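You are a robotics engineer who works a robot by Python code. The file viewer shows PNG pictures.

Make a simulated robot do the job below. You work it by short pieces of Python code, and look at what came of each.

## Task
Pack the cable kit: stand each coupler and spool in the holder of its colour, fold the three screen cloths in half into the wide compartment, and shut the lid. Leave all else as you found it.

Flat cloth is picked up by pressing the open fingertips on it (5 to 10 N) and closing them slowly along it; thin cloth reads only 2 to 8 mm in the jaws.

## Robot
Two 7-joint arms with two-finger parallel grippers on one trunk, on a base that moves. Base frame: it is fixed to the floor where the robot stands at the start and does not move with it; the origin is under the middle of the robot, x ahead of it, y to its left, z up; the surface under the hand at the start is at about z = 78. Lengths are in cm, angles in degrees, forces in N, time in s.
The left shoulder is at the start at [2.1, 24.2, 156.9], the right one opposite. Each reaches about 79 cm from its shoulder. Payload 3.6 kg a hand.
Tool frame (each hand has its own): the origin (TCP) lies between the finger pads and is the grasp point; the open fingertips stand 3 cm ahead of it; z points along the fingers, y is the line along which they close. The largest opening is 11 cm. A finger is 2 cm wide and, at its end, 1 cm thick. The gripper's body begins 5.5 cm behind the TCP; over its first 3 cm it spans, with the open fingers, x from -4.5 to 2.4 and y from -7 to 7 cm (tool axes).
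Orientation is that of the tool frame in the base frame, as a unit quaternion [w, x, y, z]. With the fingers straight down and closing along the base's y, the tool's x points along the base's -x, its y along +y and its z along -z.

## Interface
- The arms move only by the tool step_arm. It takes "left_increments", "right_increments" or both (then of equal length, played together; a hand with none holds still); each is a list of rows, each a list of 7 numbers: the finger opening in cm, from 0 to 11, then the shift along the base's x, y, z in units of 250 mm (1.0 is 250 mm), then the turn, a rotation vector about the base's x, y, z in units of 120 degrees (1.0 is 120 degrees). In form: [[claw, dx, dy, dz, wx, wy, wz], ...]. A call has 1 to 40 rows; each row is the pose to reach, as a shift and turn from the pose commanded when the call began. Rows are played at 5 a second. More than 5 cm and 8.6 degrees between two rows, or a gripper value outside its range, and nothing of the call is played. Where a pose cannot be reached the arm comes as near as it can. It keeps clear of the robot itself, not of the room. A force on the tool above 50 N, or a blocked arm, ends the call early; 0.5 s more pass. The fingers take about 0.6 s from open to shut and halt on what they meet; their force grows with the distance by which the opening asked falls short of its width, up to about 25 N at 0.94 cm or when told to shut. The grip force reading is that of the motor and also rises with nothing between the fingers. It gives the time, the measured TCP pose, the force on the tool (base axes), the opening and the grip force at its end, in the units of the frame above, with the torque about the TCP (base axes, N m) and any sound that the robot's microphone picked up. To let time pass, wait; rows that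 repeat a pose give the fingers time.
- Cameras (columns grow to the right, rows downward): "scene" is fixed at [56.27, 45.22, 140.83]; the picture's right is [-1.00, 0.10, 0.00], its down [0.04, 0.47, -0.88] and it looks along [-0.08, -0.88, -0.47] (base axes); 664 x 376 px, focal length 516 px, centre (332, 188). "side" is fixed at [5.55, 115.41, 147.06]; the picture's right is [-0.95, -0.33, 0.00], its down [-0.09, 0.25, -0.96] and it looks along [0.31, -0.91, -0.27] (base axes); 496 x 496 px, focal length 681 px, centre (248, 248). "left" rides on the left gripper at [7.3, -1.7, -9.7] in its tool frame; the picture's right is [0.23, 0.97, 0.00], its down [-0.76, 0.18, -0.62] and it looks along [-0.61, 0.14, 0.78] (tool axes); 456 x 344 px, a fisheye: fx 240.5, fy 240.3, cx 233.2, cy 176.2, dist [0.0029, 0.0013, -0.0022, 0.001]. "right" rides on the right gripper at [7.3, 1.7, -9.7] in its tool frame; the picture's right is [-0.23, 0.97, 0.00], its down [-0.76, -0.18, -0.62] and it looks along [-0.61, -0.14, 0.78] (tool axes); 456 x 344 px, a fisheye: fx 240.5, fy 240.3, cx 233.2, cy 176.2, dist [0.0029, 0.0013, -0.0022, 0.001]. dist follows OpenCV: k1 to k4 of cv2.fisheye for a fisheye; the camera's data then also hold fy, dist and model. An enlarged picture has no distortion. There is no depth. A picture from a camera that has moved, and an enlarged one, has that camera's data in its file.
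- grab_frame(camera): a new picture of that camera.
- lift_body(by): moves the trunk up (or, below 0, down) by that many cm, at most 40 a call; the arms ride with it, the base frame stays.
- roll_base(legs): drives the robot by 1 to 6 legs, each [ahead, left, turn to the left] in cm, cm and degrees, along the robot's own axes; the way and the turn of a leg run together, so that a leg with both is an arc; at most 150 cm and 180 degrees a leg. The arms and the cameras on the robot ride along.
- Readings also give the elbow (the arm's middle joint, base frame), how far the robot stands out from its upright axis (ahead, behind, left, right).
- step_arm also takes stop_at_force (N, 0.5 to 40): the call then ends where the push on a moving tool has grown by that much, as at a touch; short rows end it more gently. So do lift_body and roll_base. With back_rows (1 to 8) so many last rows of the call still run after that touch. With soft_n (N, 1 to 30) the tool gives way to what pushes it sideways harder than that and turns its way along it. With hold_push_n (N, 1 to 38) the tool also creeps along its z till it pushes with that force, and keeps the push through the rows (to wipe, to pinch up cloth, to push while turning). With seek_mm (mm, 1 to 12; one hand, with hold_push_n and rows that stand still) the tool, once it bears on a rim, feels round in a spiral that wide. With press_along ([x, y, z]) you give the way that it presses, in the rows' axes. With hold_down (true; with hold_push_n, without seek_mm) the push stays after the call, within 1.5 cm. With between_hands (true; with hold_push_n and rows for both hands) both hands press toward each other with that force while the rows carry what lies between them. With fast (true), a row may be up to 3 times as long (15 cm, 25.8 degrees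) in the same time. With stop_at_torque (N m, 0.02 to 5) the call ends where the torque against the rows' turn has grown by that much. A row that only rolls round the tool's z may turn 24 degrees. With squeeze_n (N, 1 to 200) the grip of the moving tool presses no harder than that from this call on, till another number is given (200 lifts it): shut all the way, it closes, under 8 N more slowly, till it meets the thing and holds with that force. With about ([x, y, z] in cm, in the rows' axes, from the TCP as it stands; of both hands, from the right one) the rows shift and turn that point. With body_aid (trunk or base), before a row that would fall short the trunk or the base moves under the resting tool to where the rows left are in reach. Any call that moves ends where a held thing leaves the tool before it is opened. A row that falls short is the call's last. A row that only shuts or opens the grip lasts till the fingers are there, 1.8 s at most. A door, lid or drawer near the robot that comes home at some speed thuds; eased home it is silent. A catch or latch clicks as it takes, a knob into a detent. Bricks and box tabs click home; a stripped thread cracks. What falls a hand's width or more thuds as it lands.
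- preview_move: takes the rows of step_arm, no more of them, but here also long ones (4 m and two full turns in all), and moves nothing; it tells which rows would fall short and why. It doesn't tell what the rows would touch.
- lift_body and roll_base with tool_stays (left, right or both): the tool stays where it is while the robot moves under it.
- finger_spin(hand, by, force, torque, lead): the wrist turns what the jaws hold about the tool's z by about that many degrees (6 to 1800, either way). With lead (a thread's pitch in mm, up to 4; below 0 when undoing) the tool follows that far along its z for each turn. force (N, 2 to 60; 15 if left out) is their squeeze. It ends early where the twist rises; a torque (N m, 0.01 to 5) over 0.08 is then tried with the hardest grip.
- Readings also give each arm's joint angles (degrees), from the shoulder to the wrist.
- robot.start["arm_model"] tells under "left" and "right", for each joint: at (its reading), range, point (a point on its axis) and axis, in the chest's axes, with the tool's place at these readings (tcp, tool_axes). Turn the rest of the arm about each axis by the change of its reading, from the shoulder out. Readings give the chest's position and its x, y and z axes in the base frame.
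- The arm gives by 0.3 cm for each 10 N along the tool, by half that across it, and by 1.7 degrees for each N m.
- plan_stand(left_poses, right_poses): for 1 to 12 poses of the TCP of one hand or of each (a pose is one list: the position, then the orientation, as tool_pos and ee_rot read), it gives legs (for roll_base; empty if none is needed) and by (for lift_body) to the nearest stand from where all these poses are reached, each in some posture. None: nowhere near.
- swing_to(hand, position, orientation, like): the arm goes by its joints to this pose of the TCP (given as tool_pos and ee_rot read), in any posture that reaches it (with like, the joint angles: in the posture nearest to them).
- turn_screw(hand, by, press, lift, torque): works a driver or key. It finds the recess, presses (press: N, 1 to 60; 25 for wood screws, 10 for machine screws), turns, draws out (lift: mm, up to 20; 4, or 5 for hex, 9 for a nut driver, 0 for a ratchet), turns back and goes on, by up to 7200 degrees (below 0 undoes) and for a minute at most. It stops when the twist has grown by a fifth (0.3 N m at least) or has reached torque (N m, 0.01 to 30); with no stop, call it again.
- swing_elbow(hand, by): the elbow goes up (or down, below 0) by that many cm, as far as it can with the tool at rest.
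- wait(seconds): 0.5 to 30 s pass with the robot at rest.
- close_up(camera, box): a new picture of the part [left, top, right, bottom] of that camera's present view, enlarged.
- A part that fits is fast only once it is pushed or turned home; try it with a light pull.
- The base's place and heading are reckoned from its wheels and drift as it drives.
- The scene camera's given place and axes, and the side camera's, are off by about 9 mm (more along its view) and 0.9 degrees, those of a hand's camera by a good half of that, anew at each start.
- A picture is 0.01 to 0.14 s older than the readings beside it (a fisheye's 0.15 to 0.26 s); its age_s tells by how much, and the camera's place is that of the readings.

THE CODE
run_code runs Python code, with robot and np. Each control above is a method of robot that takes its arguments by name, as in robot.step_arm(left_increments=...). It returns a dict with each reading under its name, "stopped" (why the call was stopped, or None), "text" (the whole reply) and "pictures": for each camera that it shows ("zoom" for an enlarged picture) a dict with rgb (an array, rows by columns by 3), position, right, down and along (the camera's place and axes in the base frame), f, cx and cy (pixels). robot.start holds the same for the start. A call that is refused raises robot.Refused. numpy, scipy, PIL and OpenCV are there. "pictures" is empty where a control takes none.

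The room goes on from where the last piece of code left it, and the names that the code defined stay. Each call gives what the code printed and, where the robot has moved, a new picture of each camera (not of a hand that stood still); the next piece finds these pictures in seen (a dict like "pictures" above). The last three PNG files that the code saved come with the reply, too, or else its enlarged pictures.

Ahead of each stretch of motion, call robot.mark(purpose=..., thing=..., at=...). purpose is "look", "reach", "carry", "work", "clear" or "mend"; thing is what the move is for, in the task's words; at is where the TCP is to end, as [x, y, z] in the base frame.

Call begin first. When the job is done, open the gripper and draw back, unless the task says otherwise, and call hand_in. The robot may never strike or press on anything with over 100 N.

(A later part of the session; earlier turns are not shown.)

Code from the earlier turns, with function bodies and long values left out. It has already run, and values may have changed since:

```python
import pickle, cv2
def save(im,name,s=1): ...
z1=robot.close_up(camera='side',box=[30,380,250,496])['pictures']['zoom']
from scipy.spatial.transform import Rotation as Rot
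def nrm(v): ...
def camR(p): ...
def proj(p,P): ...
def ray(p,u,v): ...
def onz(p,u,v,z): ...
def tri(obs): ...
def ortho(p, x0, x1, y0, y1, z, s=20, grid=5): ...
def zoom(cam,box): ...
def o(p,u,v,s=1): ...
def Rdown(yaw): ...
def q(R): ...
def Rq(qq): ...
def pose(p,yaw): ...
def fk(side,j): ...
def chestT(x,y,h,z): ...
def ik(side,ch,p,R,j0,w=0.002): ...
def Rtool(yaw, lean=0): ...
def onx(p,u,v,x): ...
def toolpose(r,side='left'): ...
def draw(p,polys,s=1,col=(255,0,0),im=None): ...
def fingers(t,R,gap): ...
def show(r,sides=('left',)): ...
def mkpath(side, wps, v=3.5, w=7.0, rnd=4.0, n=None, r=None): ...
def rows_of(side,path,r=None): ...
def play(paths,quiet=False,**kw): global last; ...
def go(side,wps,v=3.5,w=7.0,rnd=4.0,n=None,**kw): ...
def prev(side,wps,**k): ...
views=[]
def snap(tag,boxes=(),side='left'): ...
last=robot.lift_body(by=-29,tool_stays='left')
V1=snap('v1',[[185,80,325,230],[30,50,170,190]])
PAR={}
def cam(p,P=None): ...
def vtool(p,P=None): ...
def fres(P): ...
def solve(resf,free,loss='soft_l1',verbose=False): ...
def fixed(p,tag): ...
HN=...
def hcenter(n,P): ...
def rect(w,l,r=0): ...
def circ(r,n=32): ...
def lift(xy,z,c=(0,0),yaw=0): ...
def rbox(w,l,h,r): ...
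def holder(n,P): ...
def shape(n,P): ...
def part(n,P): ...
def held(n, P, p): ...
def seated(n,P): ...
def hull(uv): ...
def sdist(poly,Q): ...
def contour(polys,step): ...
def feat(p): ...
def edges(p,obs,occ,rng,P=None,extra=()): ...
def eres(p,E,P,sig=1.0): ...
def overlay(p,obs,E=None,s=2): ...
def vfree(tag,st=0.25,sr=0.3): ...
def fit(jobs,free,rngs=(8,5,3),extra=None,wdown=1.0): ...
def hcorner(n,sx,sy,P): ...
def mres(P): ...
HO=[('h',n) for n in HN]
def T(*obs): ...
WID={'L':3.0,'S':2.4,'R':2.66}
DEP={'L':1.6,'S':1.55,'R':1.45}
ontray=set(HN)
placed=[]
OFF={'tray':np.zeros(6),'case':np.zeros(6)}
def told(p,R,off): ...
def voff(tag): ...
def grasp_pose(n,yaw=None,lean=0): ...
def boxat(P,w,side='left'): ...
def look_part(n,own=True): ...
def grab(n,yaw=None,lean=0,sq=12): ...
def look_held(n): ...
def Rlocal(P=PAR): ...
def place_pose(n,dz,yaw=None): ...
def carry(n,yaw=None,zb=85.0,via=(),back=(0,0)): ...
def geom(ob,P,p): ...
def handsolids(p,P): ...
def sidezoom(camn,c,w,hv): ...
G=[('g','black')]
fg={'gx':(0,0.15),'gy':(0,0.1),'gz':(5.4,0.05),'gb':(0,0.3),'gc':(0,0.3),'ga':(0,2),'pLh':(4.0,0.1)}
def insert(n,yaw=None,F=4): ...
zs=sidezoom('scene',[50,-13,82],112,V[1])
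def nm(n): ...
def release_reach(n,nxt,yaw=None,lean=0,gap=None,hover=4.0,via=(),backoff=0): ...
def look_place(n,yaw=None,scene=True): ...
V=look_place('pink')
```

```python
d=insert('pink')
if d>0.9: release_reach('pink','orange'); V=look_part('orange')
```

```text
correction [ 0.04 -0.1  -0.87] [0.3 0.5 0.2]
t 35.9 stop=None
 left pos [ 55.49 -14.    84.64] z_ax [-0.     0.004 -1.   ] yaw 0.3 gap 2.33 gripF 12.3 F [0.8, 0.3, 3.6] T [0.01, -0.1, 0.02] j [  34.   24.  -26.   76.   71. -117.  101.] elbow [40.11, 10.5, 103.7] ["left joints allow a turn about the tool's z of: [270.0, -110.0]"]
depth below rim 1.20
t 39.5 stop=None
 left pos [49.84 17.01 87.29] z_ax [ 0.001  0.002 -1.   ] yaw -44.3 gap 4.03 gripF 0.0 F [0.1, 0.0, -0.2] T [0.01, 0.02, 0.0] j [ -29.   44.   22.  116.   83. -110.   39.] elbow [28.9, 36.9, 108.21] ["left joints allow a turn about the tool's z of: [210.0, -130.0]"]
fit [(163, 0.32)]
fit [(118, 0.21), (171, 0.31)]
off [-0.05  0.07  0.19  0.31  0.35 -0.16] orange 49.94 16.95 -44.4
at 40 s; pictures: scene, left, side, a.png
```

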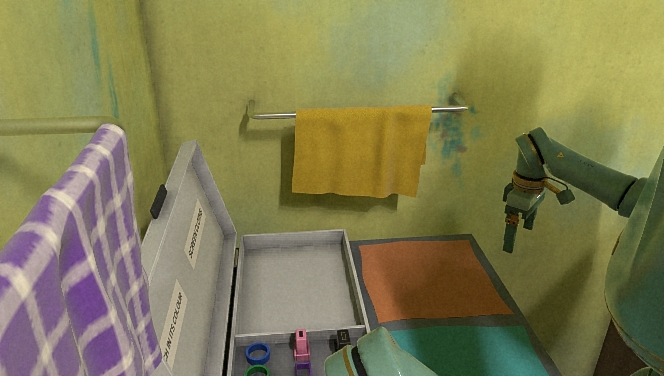

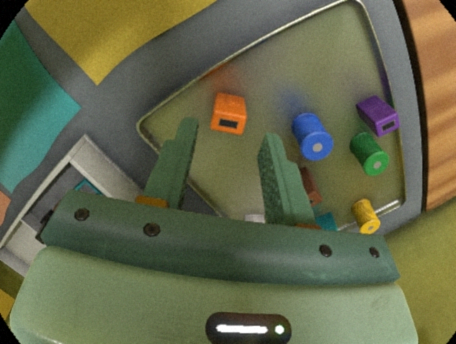

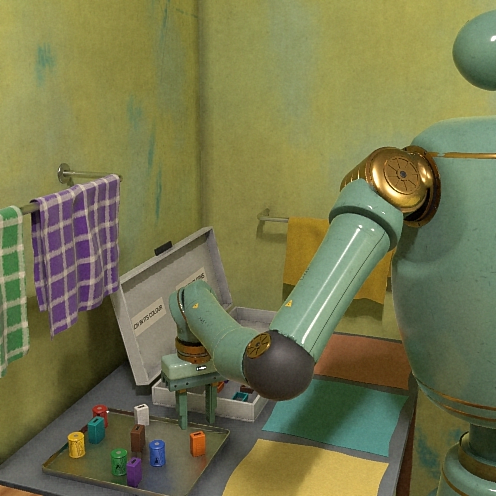

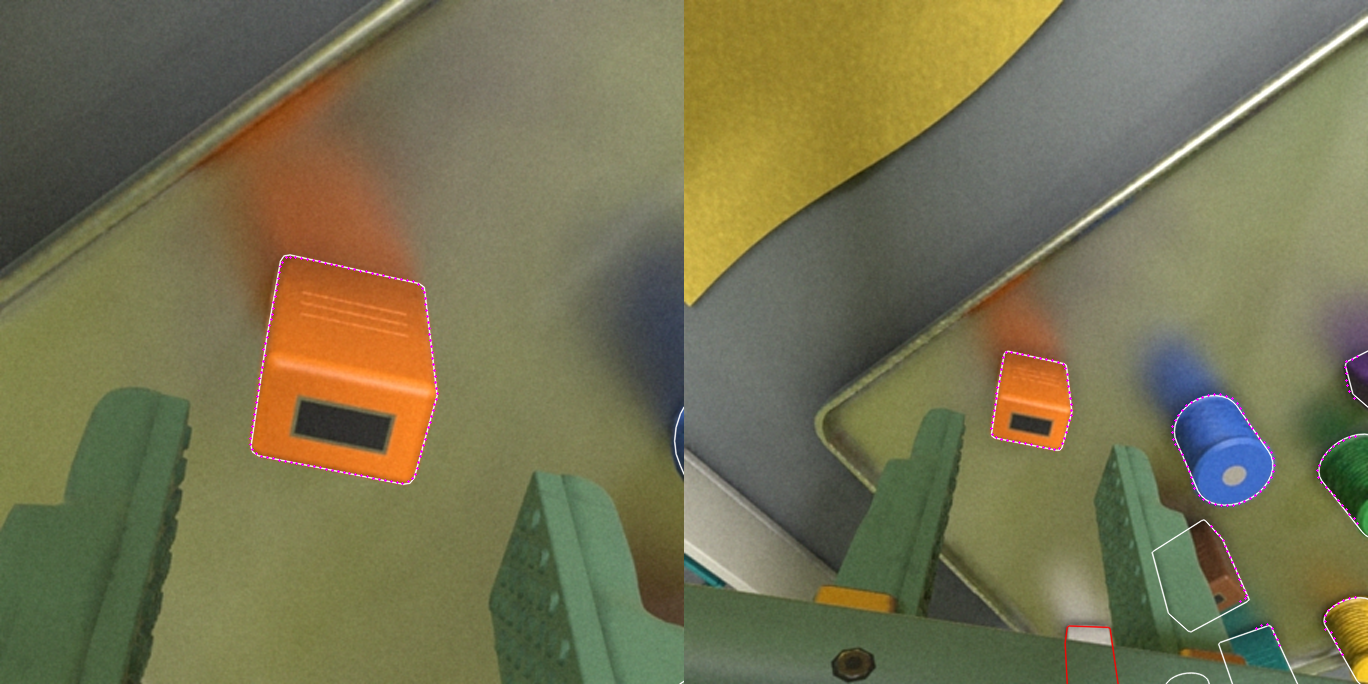

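```python
grab('orange'); PAR['gz']-=0.04; carry('orange'); V=look_place('orange')
```

```text
t 42.3 stop=None
 left pos [50.06 16.83 83.22] z_ax [ 0.006 -0.007 -1.   ] yaw -44.3 gap 2.33 gripF 11.5 F [0.0, -0.1, 0.1] T [0.02, -0.01, 0.01] j [ -26.   40.   18.  110.   76. -104.   32.] elbow [27.91, 35.31, 106.11] ["left joints allow a turn about the tool's z of: [210.0, -180.0]"]
expected [ 0.06 -0.01  5.36] gb 0.0
t 45.3 stop=None
 left pos [55.38 -4.65 86.72] z_ax [-0.004  0.004 -1.   ] yaw 0.6 gap 2.33 gripF 12.4 F [-0.2, 0.1, -0.2] T [0.0, -0.03, 0.01] j [  22.   36.  -19.   93.   82. -122.  104.] elbow [40.0, 19.7, 104.01] ["left joints allow a turn about the tool's z of: [270.0, -70.0]"]
fit [(648, 0.29)]
fit [(447, 0.26), (693, 0.31)]
off [ 0.02 -0.13 -0.1   0.22 -0.33  0.1 ] {'gx': 0.09, 'gy': 0.03, 'gz': 5.25, 'gb': 0.0, 'gc': 0.36, 'pSh': 4.05, 'ga': 0.22}
correction [ 0.02 -0.1  -0.09] [-0.1  0.1 -0.4]
at 45 s; pictures: scene, left, side, a.png, b.png
```

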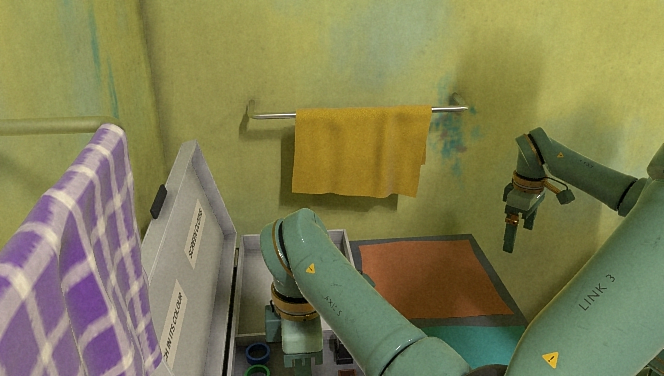

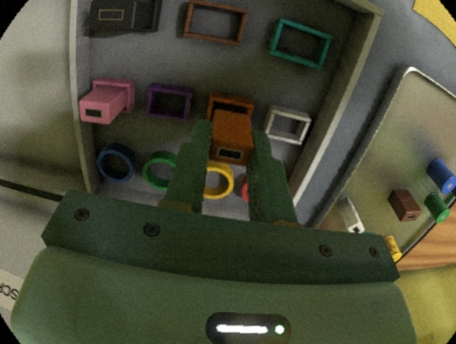

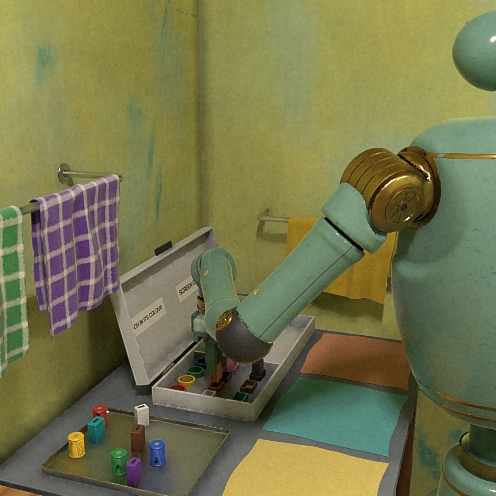

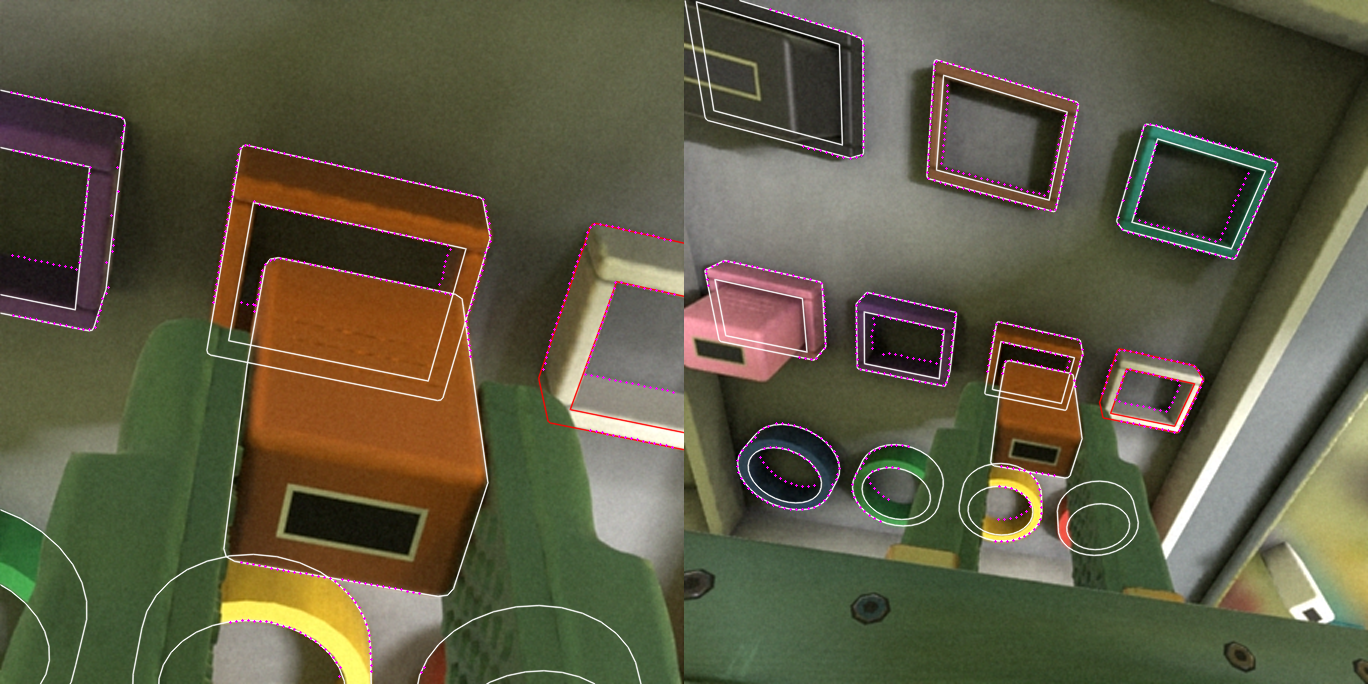

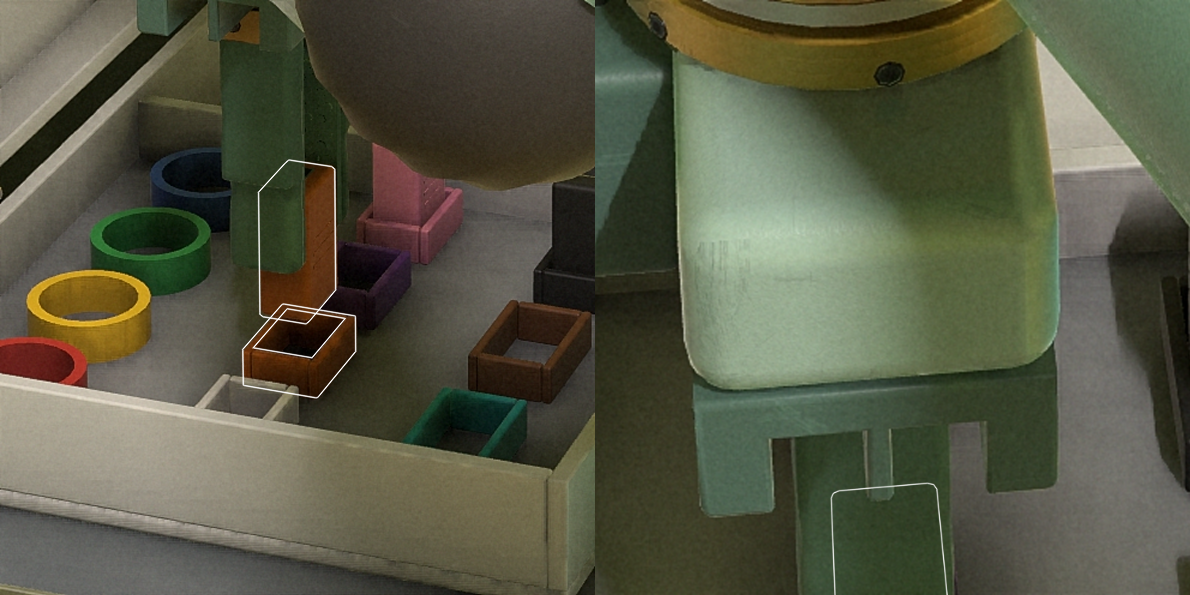

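```python
DEP['R']=1.3
d=insert('orange')
if d>0.9: release_reach('orange','blue',yaw=0); V=look_part('blue')
```

```text
correction [ 0.02 -0.1  -0.99] [-0.1  0.1 -0.4]
t 47.2 stop=None
 left pos [55.4  -4.77 84.43] z_ax [-0.004  0.004 -1.   ] yaw 0.1 gap 2.33 gripF 11.7 F [0.0, 0.6, 3.1] T [-0.04, 0.01, 0.0] j [  21.   35.  -19.   90.   77. -117.   99.] elbow [39.4, 19.2, 103.4] ["left joints allow a turn about the tool's z of: [270.0, -120.0]"]
depth below rim 1.30
t 50.6 stop=None
 left pos [55.51 21.9  87.2 ] z_ax [ 0.004 -0.01  -1.   ] yaw 0.3 gap 4.14 gripF 0.1 F [0.0, -0.1, 0.0] T [0.01, 0.0, 0.0] j [ -27.   47.   28.  103.   86. -106.   69.] elbow [30.59, 36.8, 108.99] ["left joints allow a turn about the tool's z of: [240.0, -100.0]"]
fit [(146, 0.48)]
fit [(124, 0.97), (170, 0.48)]
off [-0.04  0.07  0.16  0.26 -0.56 -0.19] blue 55.4 21.94 0
at 51 s; pictures: scene, left, side, a.png
```

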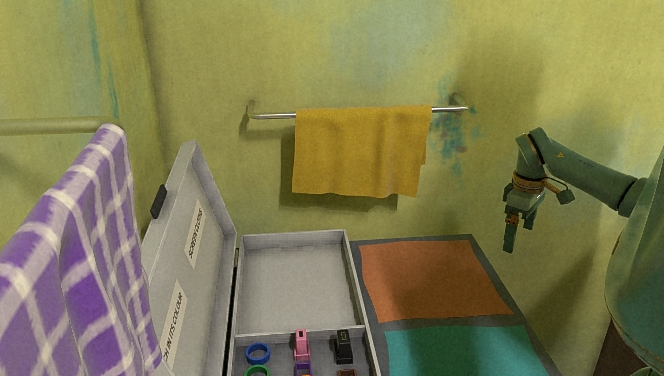

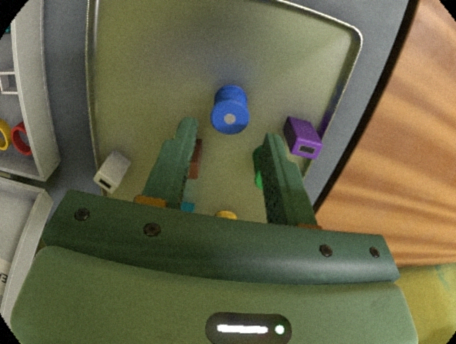

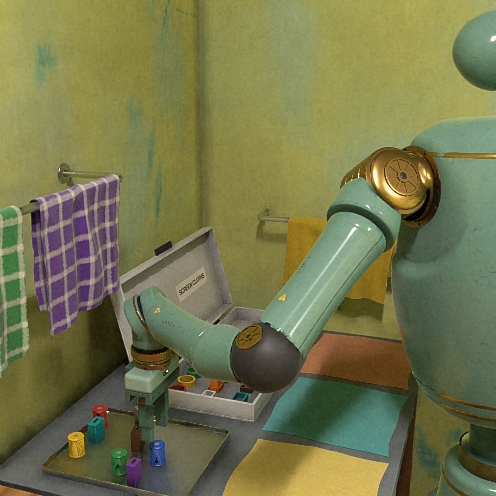

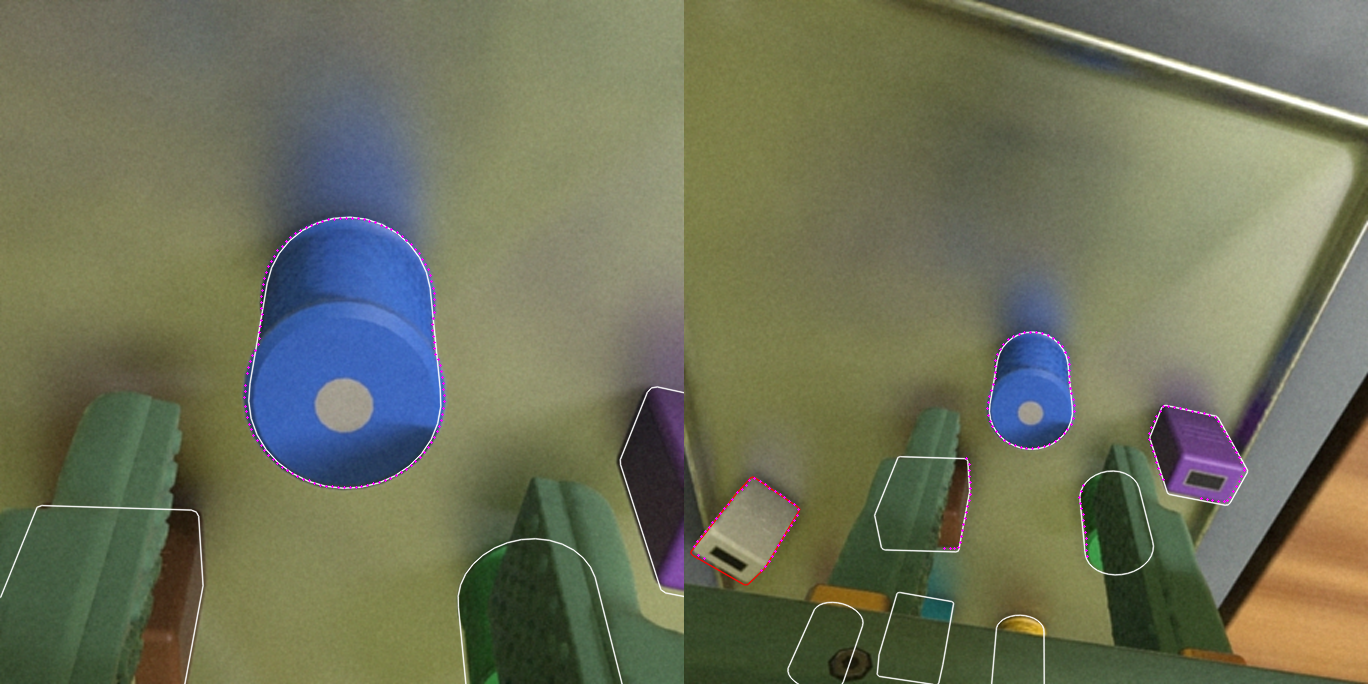

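```python
def shape(n,P):
    k=HN[n][0]
    if k=='R': return np.vstack([lift(circ(P['pRr']-d),z) for d,z in ((0.07,0),(0,0.07),(0,P['pRh']-0.07),(0.07,P['pRh']))])
    return rbox(P['p%sw'%k],P['p%sl'%k],P['p%sh'%k],0.13)
PAR.update(pRr=1.39,pRh=3.62,pSh=4.0,pLh=4.05); WID['R']=2.78
tag=V[0]['tag']; obs=[('p',m) for m in ontray]
fr={**{tag+'_%d'%i:(0,0.2) for i in range(6)},'pRr':(1.39,0.05),'pRh':(3.6,0.05),'px_blue':(55.47,0.05),'py_blue':(21.9,0.05),'px_purple':(56.42,0.2),'py_purple':(28.4,0.3),'pa_purple':(0,10)}
E,_=fit([(V[1],[('p','blue')],[]),(V[2],obs,[]),(V1[1],[('p','blue'),('p','green')],[]),(z1,[('p','blue'),('p','purple'),('p','green'),('p','yellow')],[])],fr,rngs=(4,2))
print({k:round(PAR[k],2) for k in fr}); OFF['tray']=voff(tag)
grab('blue',yaw=0); carry('blue',yaw=0); V=look_place('blue',yaw=0)
```

```text
fit [(124, 0.62), (176, 0.32), (111, 0.36), (163, 0.33)]
{'p_blue9_0': 0.08, 'p_blue9_1': 0.05, 'p_blue9_2': 0.19, 'p_blue9_3': 0.14, 'p_blue9_4': -0.05, 'p_blue9_5': -0.19, 'pRr': 1.37, 'pRh': 3.68, 'px_blue': 55.48, 'py_blue': 21.9, 'px_purple': 56.46, 'py_purple': 28.3, 'pa_purple': -0.13}
t 53.3 stop=None
 left pos [55.36 21.82 83.18] z_ax [ 0.002  0.    -1.   ] yaw 0.2 gap 2.69 gripF 12.5 F [0.3, 0.0, 0.8] T [0.01, 0.0, 0.01] j [ -23.   44.   23.   97.   80. -101.   64.] elbow [30.29, 35.49, 107.3] ["left joints allow a turn about the tool's z of: [240.0, -240.0]"]
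expected [0.05 0.02 5.38] gb 0.2
t 57.2 stop=None
 left pos [ 62.28 -13.84  86.78] z_ax [-0.004 -0.006 -1.   ] yaw -0.3 gap 2.69 gripF 12.4 F [-0.1, -0.1, -0.1] T [0.02, -0.01, 0.0] j [  45.   25.  -27.   60.   72. -111.   89.] elbow [43.51, 8.21, 107.39] ["left joints allow a turn about the tool's z of: [260.0, -140.0]"]
fit [(384, 0.32)]
fit [(343, 0.45), (460, 0.33)]
off [ 0.08 -0.08 -0.1  -0.08  0.36  0.15] {'gx': -0.0, 'gy': 0.06, 'gz': 5.31, 'gb': 0.43, 'gc': -0.37, 'pRh': 3.77}
correction [-0.15 -0.11 -0.1 ] [ 0.  -1.   0.2]
at 57 s; pictures: scene, left, side, a.png, b.png
```

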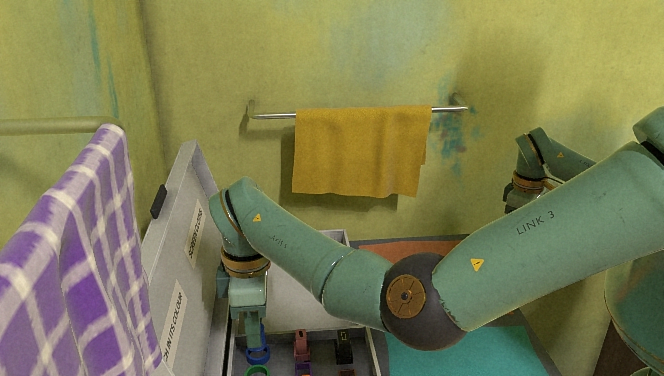

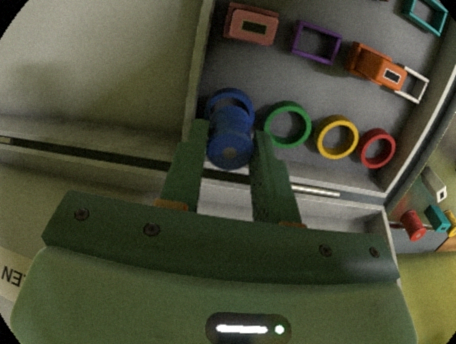

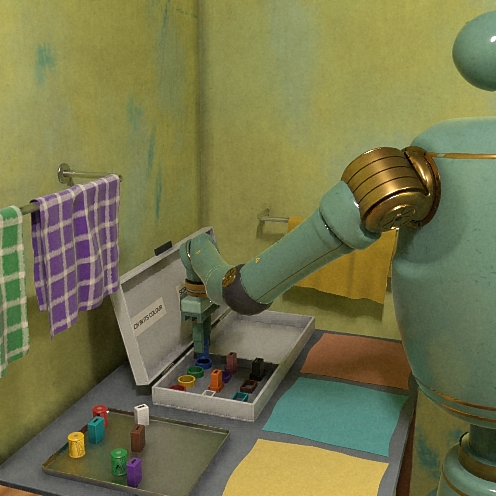

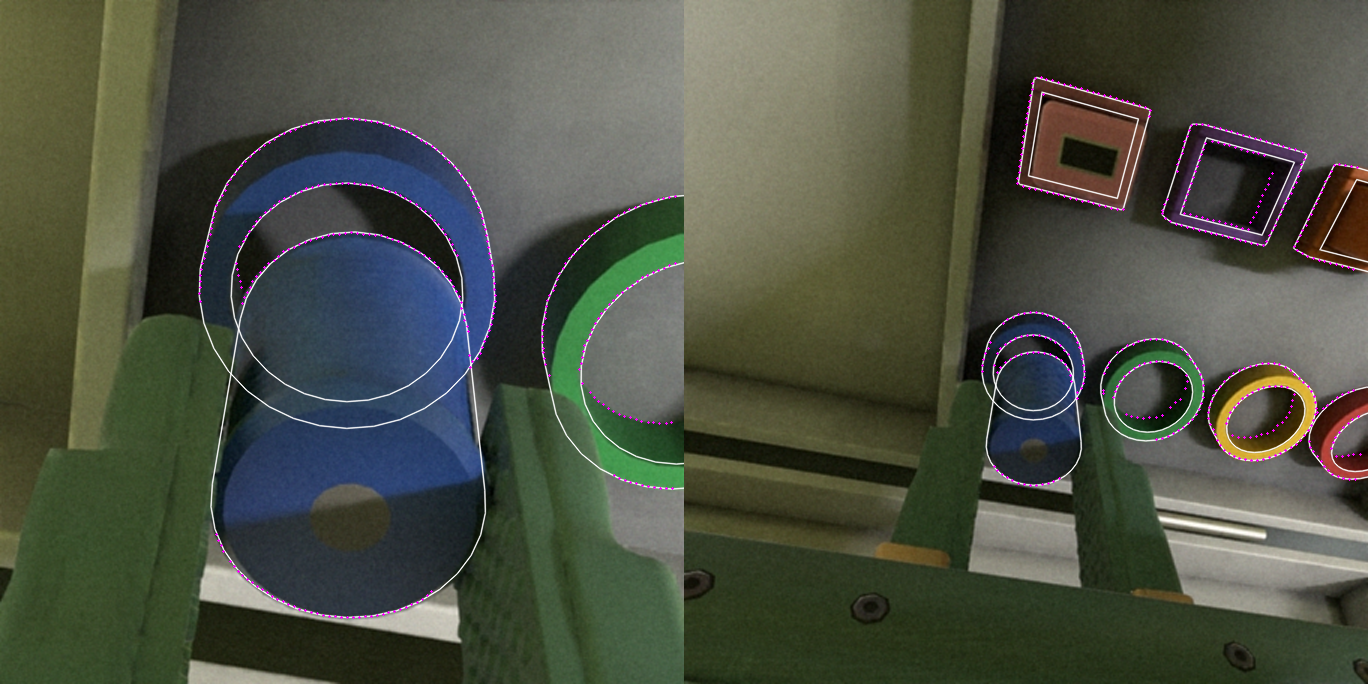

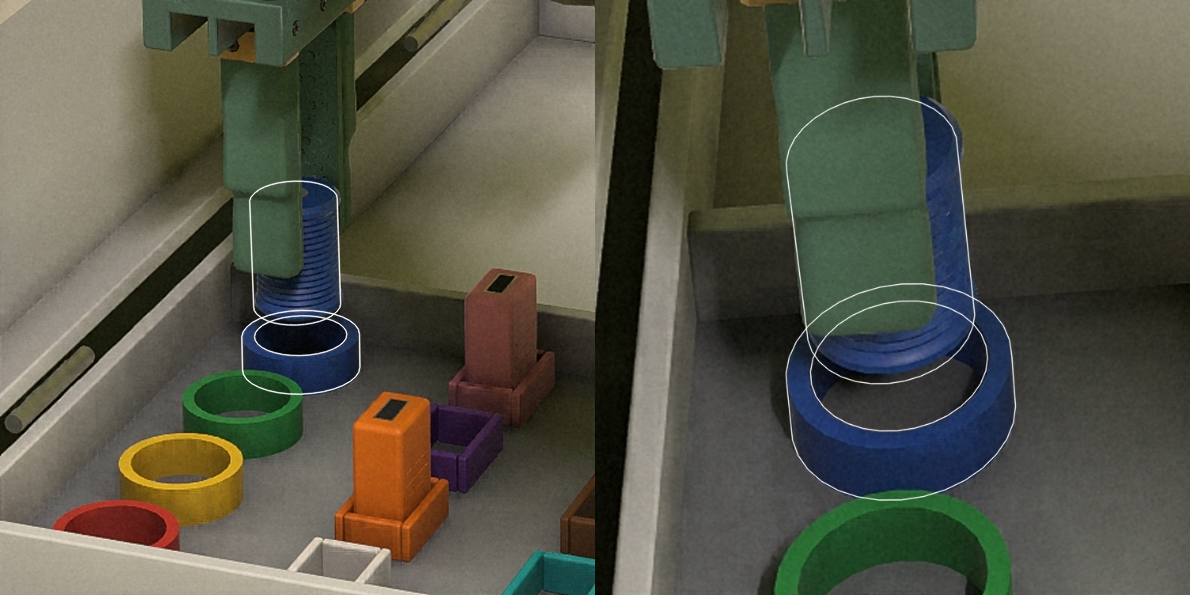

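```python
def refit(n,V,cams=('scene','side'),yaw=None,occ_extra=()):
    G=[('g',n)];k=HN[n][0]; c=np.r_[hcenter(n,PAR),81.5]
    Z=[sidezoom(cn,c,112 if cn=='scene' else 84,V[1]) for cn in cams]
    occ=[('s',m) for m in placed]
    fg={'gx':(PAR['gx'],0.15),'gy':(0,0.1),'gz':(PAR['gz'],0.2),'gb':(PAR['gb'],1.5),'gc':(0,0.5),'p%sh'%k:({'R':3.68,'S':4.0,'L':4.05}[k],0.05)}
    if k!='R': fg['ga']=(0,3)
    E,_=fit([(V[1],G,occ)]+[(z,G,occ) for z in Z],fg,rngs=(7,4,2))
    print({k:round(PAR[k],2) for k in fg})
    t,R=toolpose(last);p,R2=told(*place_pose(n,0.9,yaw),OFF['case']); print('correction',(p-t).round(2),np.degrees((R2*R.inv()).as_rotvec()).round(1))
    ims=[cv2.resize(overlay(V[1],G,E[0]),(520,520))]
    for z,e in zip(Z,E[1:]):
        im=overlay(z,G,e); im=im[:,288:1040] if im.shape[1]>im.shape[0] else im; ims.append(cv2.resize(im,(520,520)))
    save(np.hstack(ims),'c.png')
PAR.update(gz=5.2,gx=0.05,pRh=3.68)
refit('blue',V,yaw=0)
```

```text
fit [(98, 0.44), (55, 0.37), (40, 0.52)]
{'gx': 0.08, 'gy': 0.03, 'gz': 5.13, 'gb': 2.29, 'gc': -0.04, 'pRh': 3.6}
correction [-0.24 -0.11 -0.29] [ 0.4 -2.9  0.2]
at 57 s; pictures: c.png
```

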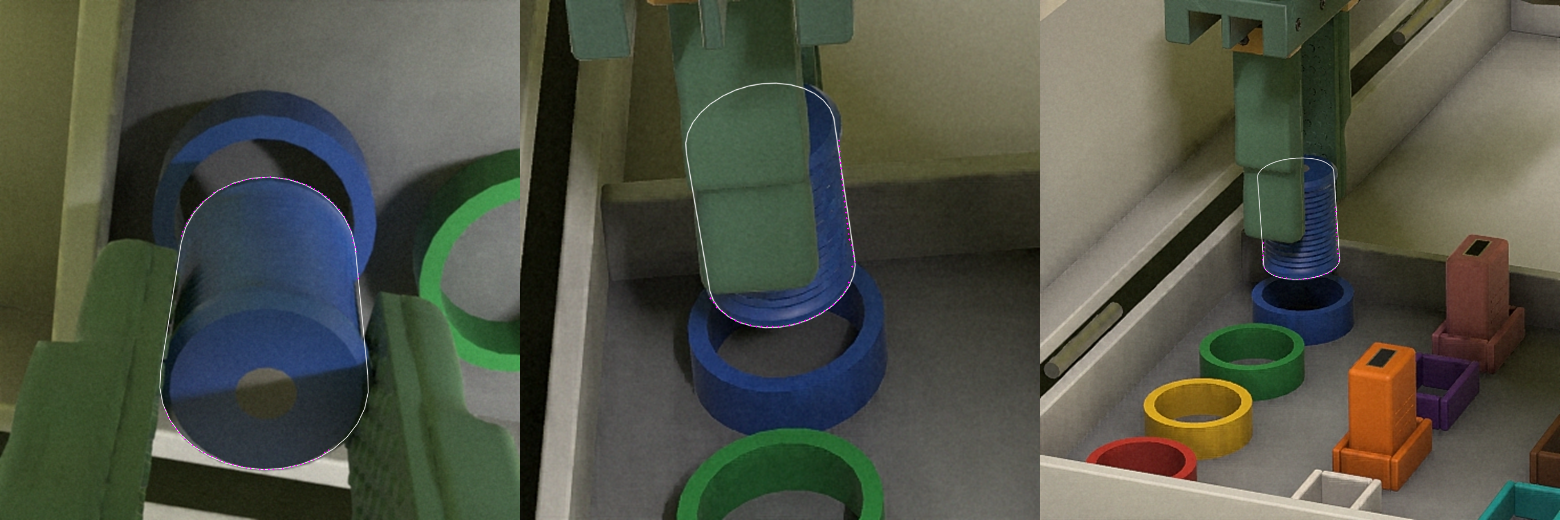

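```python
PAR.update(gb=0.3,gx=0.07,gz=5.15,gc=0,pRh=3.62,pRr=1.39)
def grab(n,yaw=None,lean=0,sq=12):
    p,R=grasp_pose(n,yaw,lean); p,R=told(p,R,OFF['tray'])
    path=mkpath('left',[(p,R,None)],v=2.0)
    r=play({'left':path},quiet=True)
    assert not r['stopped'] and np.linalg.norm(r['left_force'])<4,(r['stopped'],r['left_force'])
    t,R=toolpose(last)
    r=play({'left':[(t,R,0.0)]},squeeze_n=sq)
    tw=t+OFF['tray'][:3]*[1,1,0]; Rw=Rot.from_rotvec(np.radians(OFF['tray'][3:]))*R
    g=Rw.inv().apply(np.array([PAR['px_'+n],PAR['py_'+n],78.05])-tw)
    PAR.update(gx=g[0],gy=0.0,gz=g[2],ga=0.0,gb=float(np.degrees(np.arctan2(*(Rw.inv().apply([0,0,-1])[[0,2]])))),gc=0.0)
    ontray.discard(n); print('expected',g.round(2),'gb',round(PAR['gb'],1))
d=insert('blue',yaw=0)
if d>0.9:
    OFF['tray'][2]=0.05; release_reach('blue','purple',gap=3.8); V=look_part('purple')
```

```text
correction [-0.07 -0.12 -1.16] [ 0.4 -0.9  0.2]
t 58.7 stop=stopped in row 5 (left hand): the force on the tool changed by as much as was asked; the commanded pose now lies on the row's line, as far along as the tool got
 left pos [ 62.21 -13.98  85.55] z_ax [ 0.014  0.002 -1.   ] yaw 0.1 gap 2.69 gripF 12.3 F [-0.1, -0.3, -0.4] T [0.05, -0.01, 0.0] j [  45.   24.  -28.   58.   70. -108.   88.] elbow [43.19, 7.9, 107.2] ["left joints allow a turn about the tool's z of: [260.0, -140.0]", "stopped in row 5 (left hand): the force on the tool changed by as much as was asked; the commanded pose now lies on the row's line, as far along as the tool got"]
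depth below rim 0.07
at 59 s; pictures: scene, left, side
```

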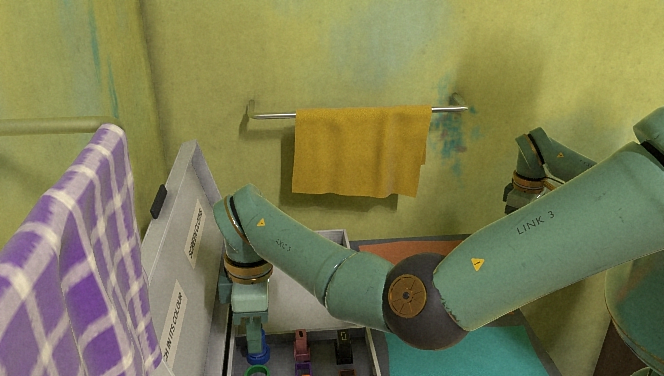

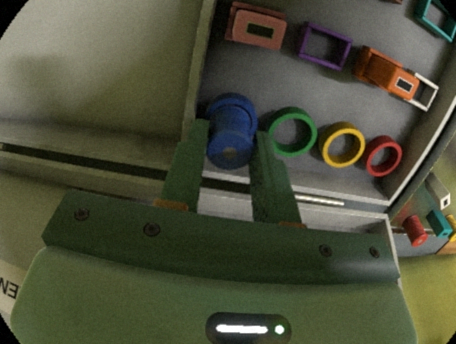

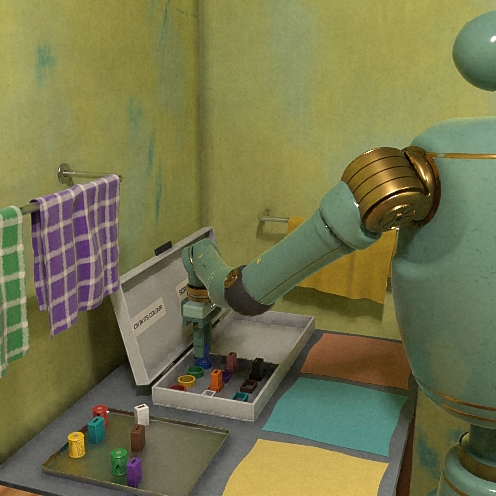

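```python
V=look_place('blue',yaw=0)
zs=sidezoom('scene',np.r_[hcenter('blue',PAR),81],70,V[1]); zd=sidezoom('side',np.r_[hcenter('blue',PAR),81],45,V[1])
save(np.hstack([cv2.resize(zs['rgb'][:,144:520],(700,700),interpolation=cv2.INTER_CUBIC),cv2.resize(zd['rgb'],(700,700),interpolation=cv2.INTER_CUBIC)]),'c.png')
```

```text
fit [(374, 0.31)]
fit [(263, 0.44), (415, 0.36)]
off [ 0.05 -0.13 -0.09  0.01  0.22  0.11] {'gx': 0.1, 'gy': 0.03, 'gz': 5.19, 'gb': 0.25, 'gc': -0.09, 'pRh': 3.81}
correction [0.08 0.08 1.  ] [-0.2  0.3 -0.2]
at 59 s; pictures: a.png, b.png, c.png
```

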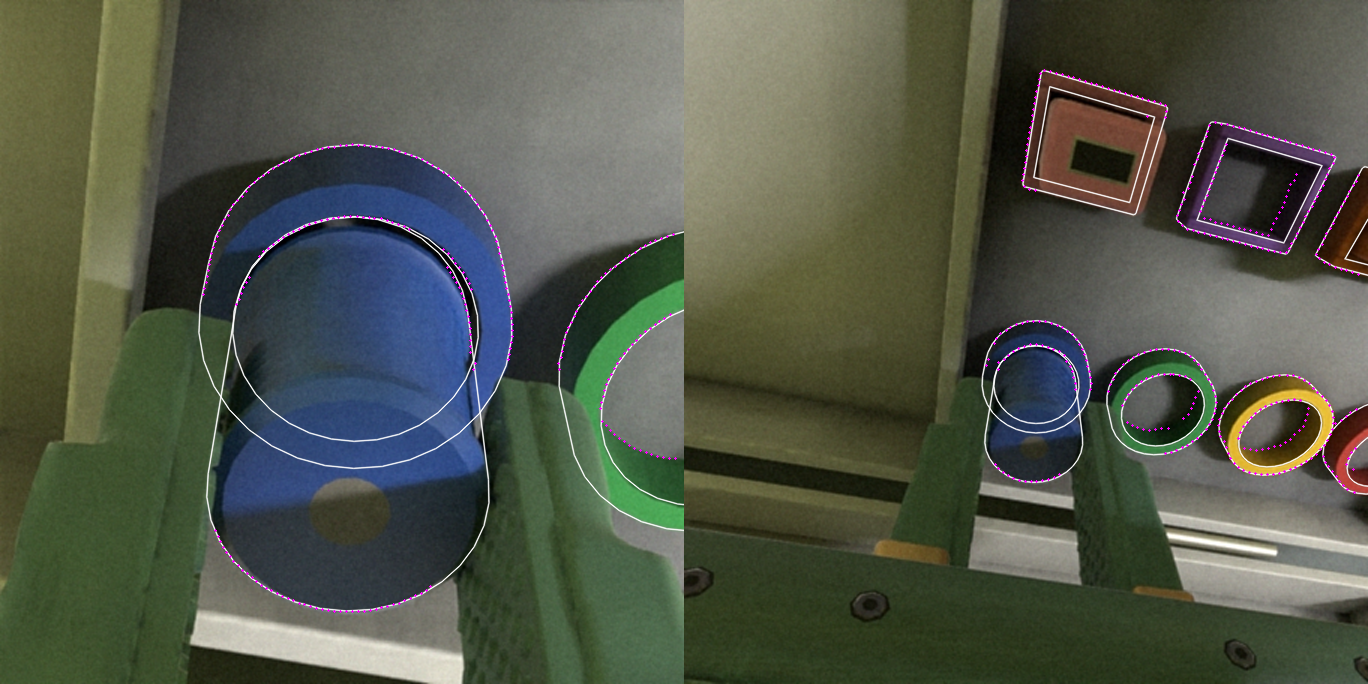

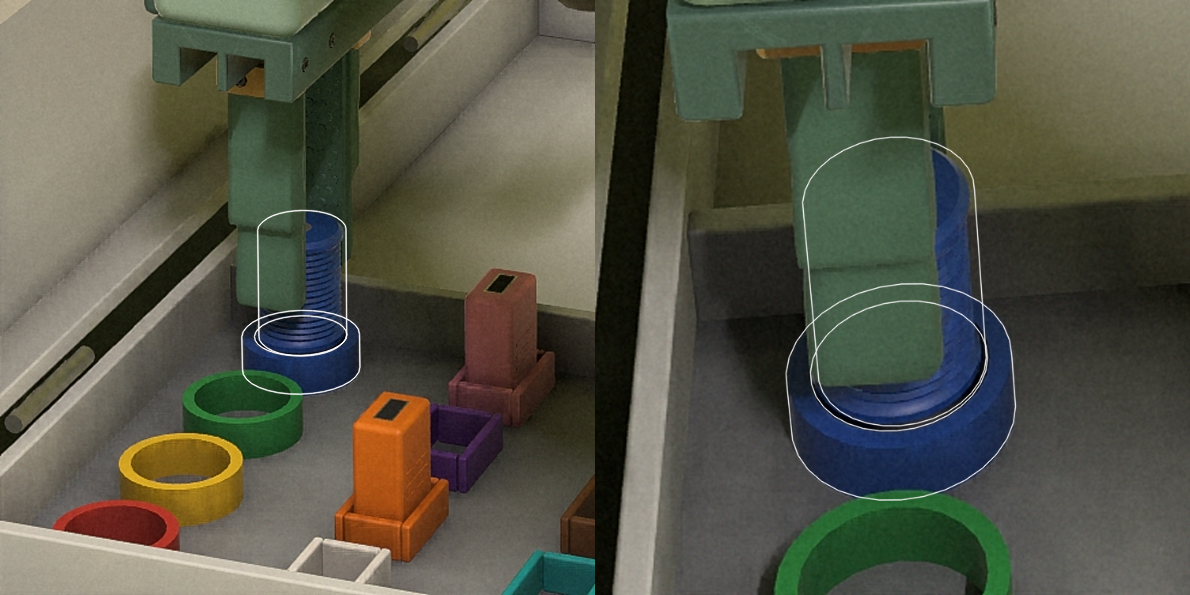

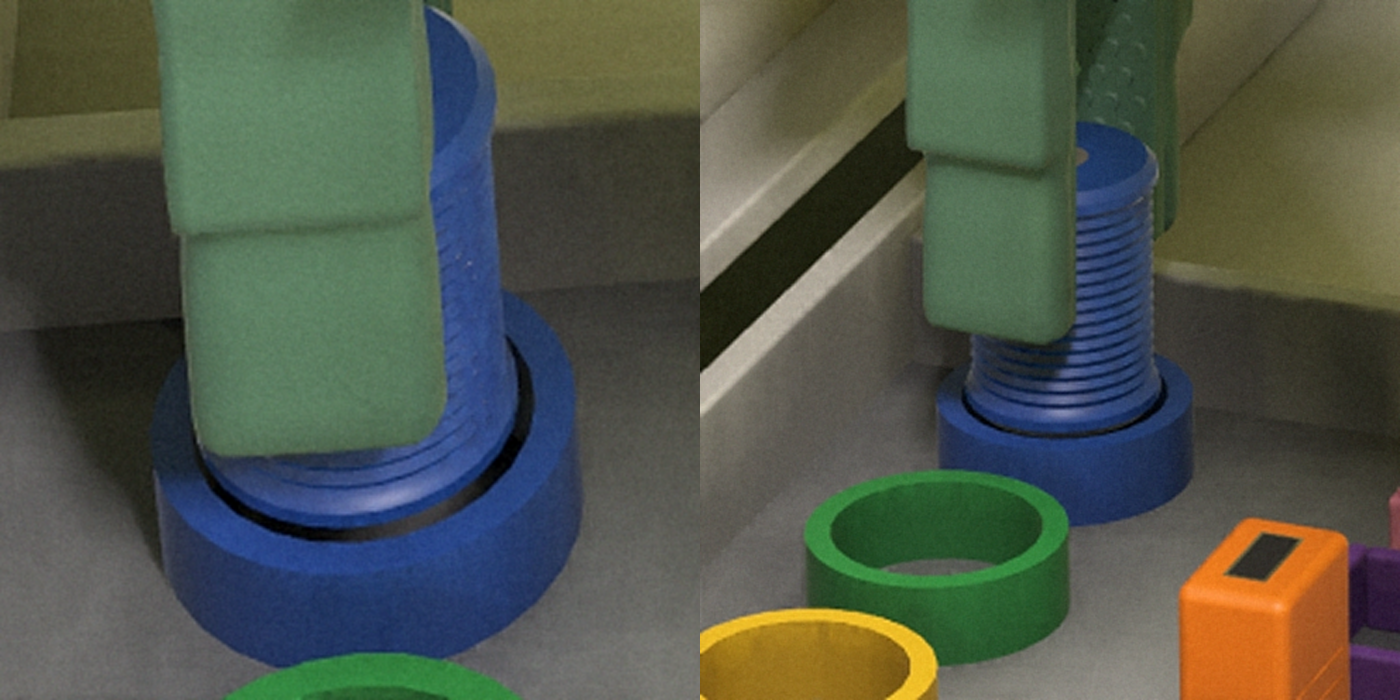

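```python
r=robot.grab_frame(camera='left'); print(r.keys()); print(r['text'])
for Vv in views[-8:]:
    p=Vv[0]; print(p['tag'],p['R'].inv().apply(p['position']-p['t']).round(2),np.round(p['R'].inv().apply(p['along']),3),np.round(p['R'].inv().apply(p['right']),3))
```

```text
dict_keys(['stopped', 'text', 'taken', 'pictures'])
taken
h_black4 [ 7.26 -1.81 -9.8 ] [-0.606  0.141  0.783] [0.227 0.974 0.001]
p_pink5 [ 7.22 -1.79 -9.82] [-0.607  0.14   0.782] [0.228 0.974 0.002]
h_pink6 [ 7.27 -1.81 -9.81] [-0.608  0.141  0.782] [0.227 0.974 0.001]
p_orange7 [ 7.2  -1.75 -9.8 ] [-0.607  0.142  0.782] [0.227 0.974 0.   ]
h_orange8 [ 7.26 -1.8  -9.82] [-0.606  0.141  0.783] [0.227 0.974 0.001]
p_blue9 [ 7.26 -1.77 -9.8 ] [-0.606  0.14   0.783] [0.226 0.974 0.001]
h_blue10 [ 7.27 -1.79 -9.78] [-0.607  0.141  0.782] [ 0.226  0.974 -0.   ]
h_blue11 [ 7.24 -1.77 -9.8 ] [-0.606  0.14   0.783] [0.226 0.974 0.001]
at 59 s; pictures: none, as the robot has not moved
```

```python
def nudge_insert(n,dx,dy,F=4):
    t,R=toolpose(last); p0,_=told(*place_pose(n,0.0,0),OFF['case'])
    p=np.array([t[0]+dx,t[1]+dy,p0[2]])
    path=[(p+[0,0,d],R,0.0) for d in (0.05,-0.1,-0.4,-0.7,-0.95,-1.15,-1.3,-1.42)]
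    play({'left':path},stop_at_force=F); depth=p[2]-toolpose(last)[0][2]; print('depth below rim %.2f'%depth); return depth
PAR.update(pRh=3.62,pRr=1.37,gz=5.13)
d=nudge_insert('blue',-0.02,0.10)
if d>0.9:
    OFF['tray'][2]=0.05; release_reach('blue','purple',gap=3.8); V=look_part('purple')
```

```text
t 60.9 stop=stopped in row 8 (left hand): the force on the tool changed by as much as was asked; the commanded pose now lies on the row's line, as far along as the tool got
 left pos [ 62.22 -13.88  84.48] z_ax [ 0.012  0.002 -1.   ] yaw 0.1 gap 2.69 gripF 12.3 F [-1.0, 0.3, 1.8] T [0.01, 0.05, 0.0] j [  45.   24.  -29.   56.   68. -106.   86.] elbow [43.11, 7.71, 107.1] ["left joints allow a turn about the tool's z of: [260.0, -90.0]", "stopped in row 8 (left hand): the force on the tool changed by as much as was asked; the commanded pose now lies on the row's line, as far along as the tool got"]
depth below rim 1.11
t 65.1 stop=None
 left pos [56.28 28.21 87.39] z_ax [ 0.004 -0.006 -1.   ] yaw -0.3 gap 3.79 gripF 0.0 F [-0.4, 0.2, -0.1] T [-0.03, -0.06, 0.0] j [ -34.   47.   36.   97.   88. -101.   57.] elbow [29.5, 38.71, 110.91] ["left joints allow a turn about the tool's z of: [230.0, -110.0]"]
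fit [(136, 0.43)]
fit [(118, 0.24), (140, 0.35)]
off [ 0.06  0.06  0.14 -0.18  0.34  0.16] purple 56.41 28.33 0.7
at 65 s; pictures: scene, left, side, a.png
```

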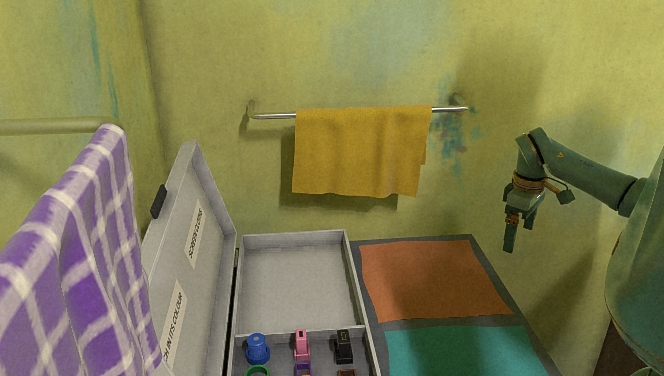

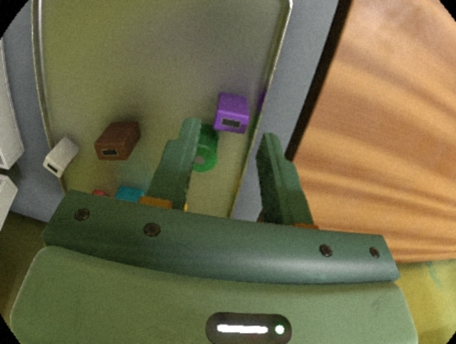

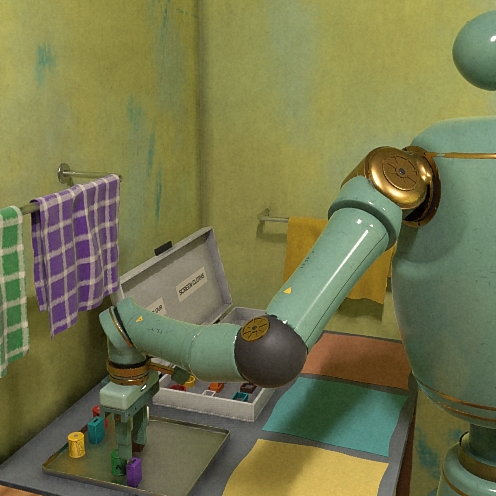

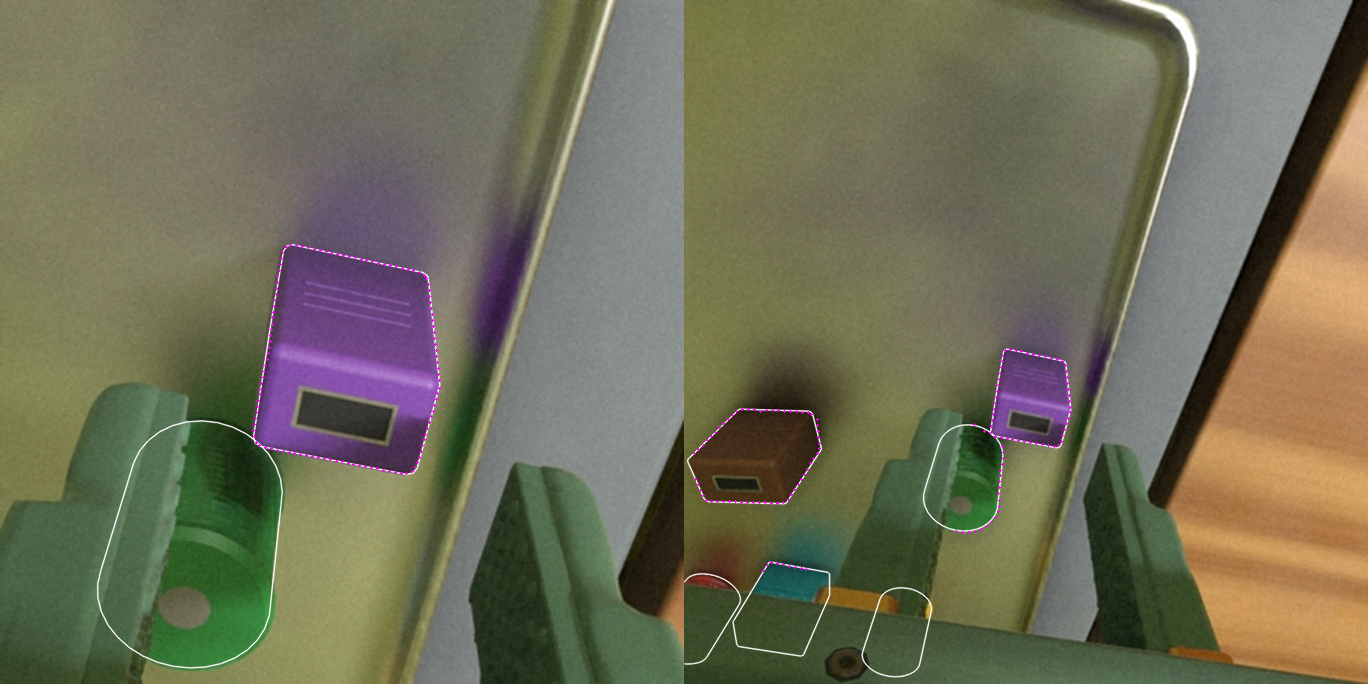

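```python
def carry(n,yaw=None,zb=85.0,via=(),back=(0,0),h=0.7):
    p,R=told(*place_pose(n,h,yaw),OFF['case']); t,R_=toolpose(last)
    robot.mark(purpose='carry',thing=nm(n),at=list(map(float,p-[0,0,h+1.15])))
    up=zb-PAR['pzb']
    wps=[(t+[back[0],back[1],up],R_,None)]+list(via)+[(p+[0,0,zb-PAR['hzt']-h],R,None),(p,R,None)]
    go('left',wps,v=3.3,rnd=3.0)
def foot_corr(n,yaw=None):
    t,R_=toolpose(last); p,R=told(*place_pose(n,0.0,yaw),OFF['case']); g=np.array([PAR['gx'],PAR['gy'],PAR['gz']])
    rv=np.degrees((R*R_.inv()).as_rotvec())
    if HN[n][0]=='R': rv[2]=0
    if np.linalg.norm(rv)<1.3: rv=np.zeros(3)
    Rn=Rot.from_rotvec(np.radians(rv))*R_
    return p+R.apply(g)-Rn.apply(g),Rn,rv
def insert(n,yaw=None,F=4,d=(0,0)):
    p,R,rv=foot_corr(n,yaw); t,R_=toolpose(last); p=p+[d[0],d[1],0]
    print('correction',(p-t).round(2),rv.round(1))
    h=t[2]-p[2]; path=[(p+[0,0,d],R,0.0) for d in (max(h-0.15,0.4),0.5*max(h-0.15,0.4)+0.05,0.0,-0.35,-0.7,-0.95,-1.15,-1.3,-1.42)]
    r=play({'left':path},stop_at_force=F)
    t,_=toolpose(last); depth=p[2]-t[2]; print('depth below rim %.2f'%depth); return depth
OFF['case']=np.array([0.02,-0.14,-0.1,0.1,-0.1,0.1])
grab('purple'); carry('purple'); V=look_place('purple'); print(foot_corr('purple')[0]-toolpose(last)[0])
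```

```text
t 67.7 stop=None
 left pos [56.43 28.19 83.26] z_ax [ 0.002  0.004 -1.   ] yaw 0.6 gap 2.33 gripF 12.0 F [-0.2, -0.4, 0.2] T [0.04, -0.02, 0.01] j [-29.  46.  30.  91.  82. -96.  53.] elbow [29.8, 37.3, 109.11] ["left joints allow a turn about the tool's z of: [220.0, -120.0]"]
expected [ 0.05 -0.01  5.17] gb -0.2
t 71.7 stop=None
 left pos [55.37 -9.24 86.3 ] z_ax [-0.002 -0.006 -1.   ] yaw 0.6 gap 2.33 gripF 12.2 F [-0.1, 0.0, -0.1] T [0.0, -0.02, 0.0] j [  30.   35.  -29.   87.   81. -117.  105.] elbow [41.71, 16.4, 104.92] ["left joints allow a turn about the tool's z of: [280.0, -70.0]"]
fit [(485, 0.3)]
fit [(352, 0.29), (534, 0.32)]
off [ 0.02 -0.14 -0.07  0.1  -0.1   0.12] {'gx': 0.01, 'gy': 0.0, 'gz': 5.19, 'gb': -0.27, 'gc': 0.21, 'pSh': 3.99, 'ga': 0.68}
correction [ 0.02 -0.09  0.22] [ 0.5  0.3 -0.9]
[-0.00698986 -0.04509107 -0.67555106]
at 72 s; pictures: scene, left, side, a.png, b.png
```

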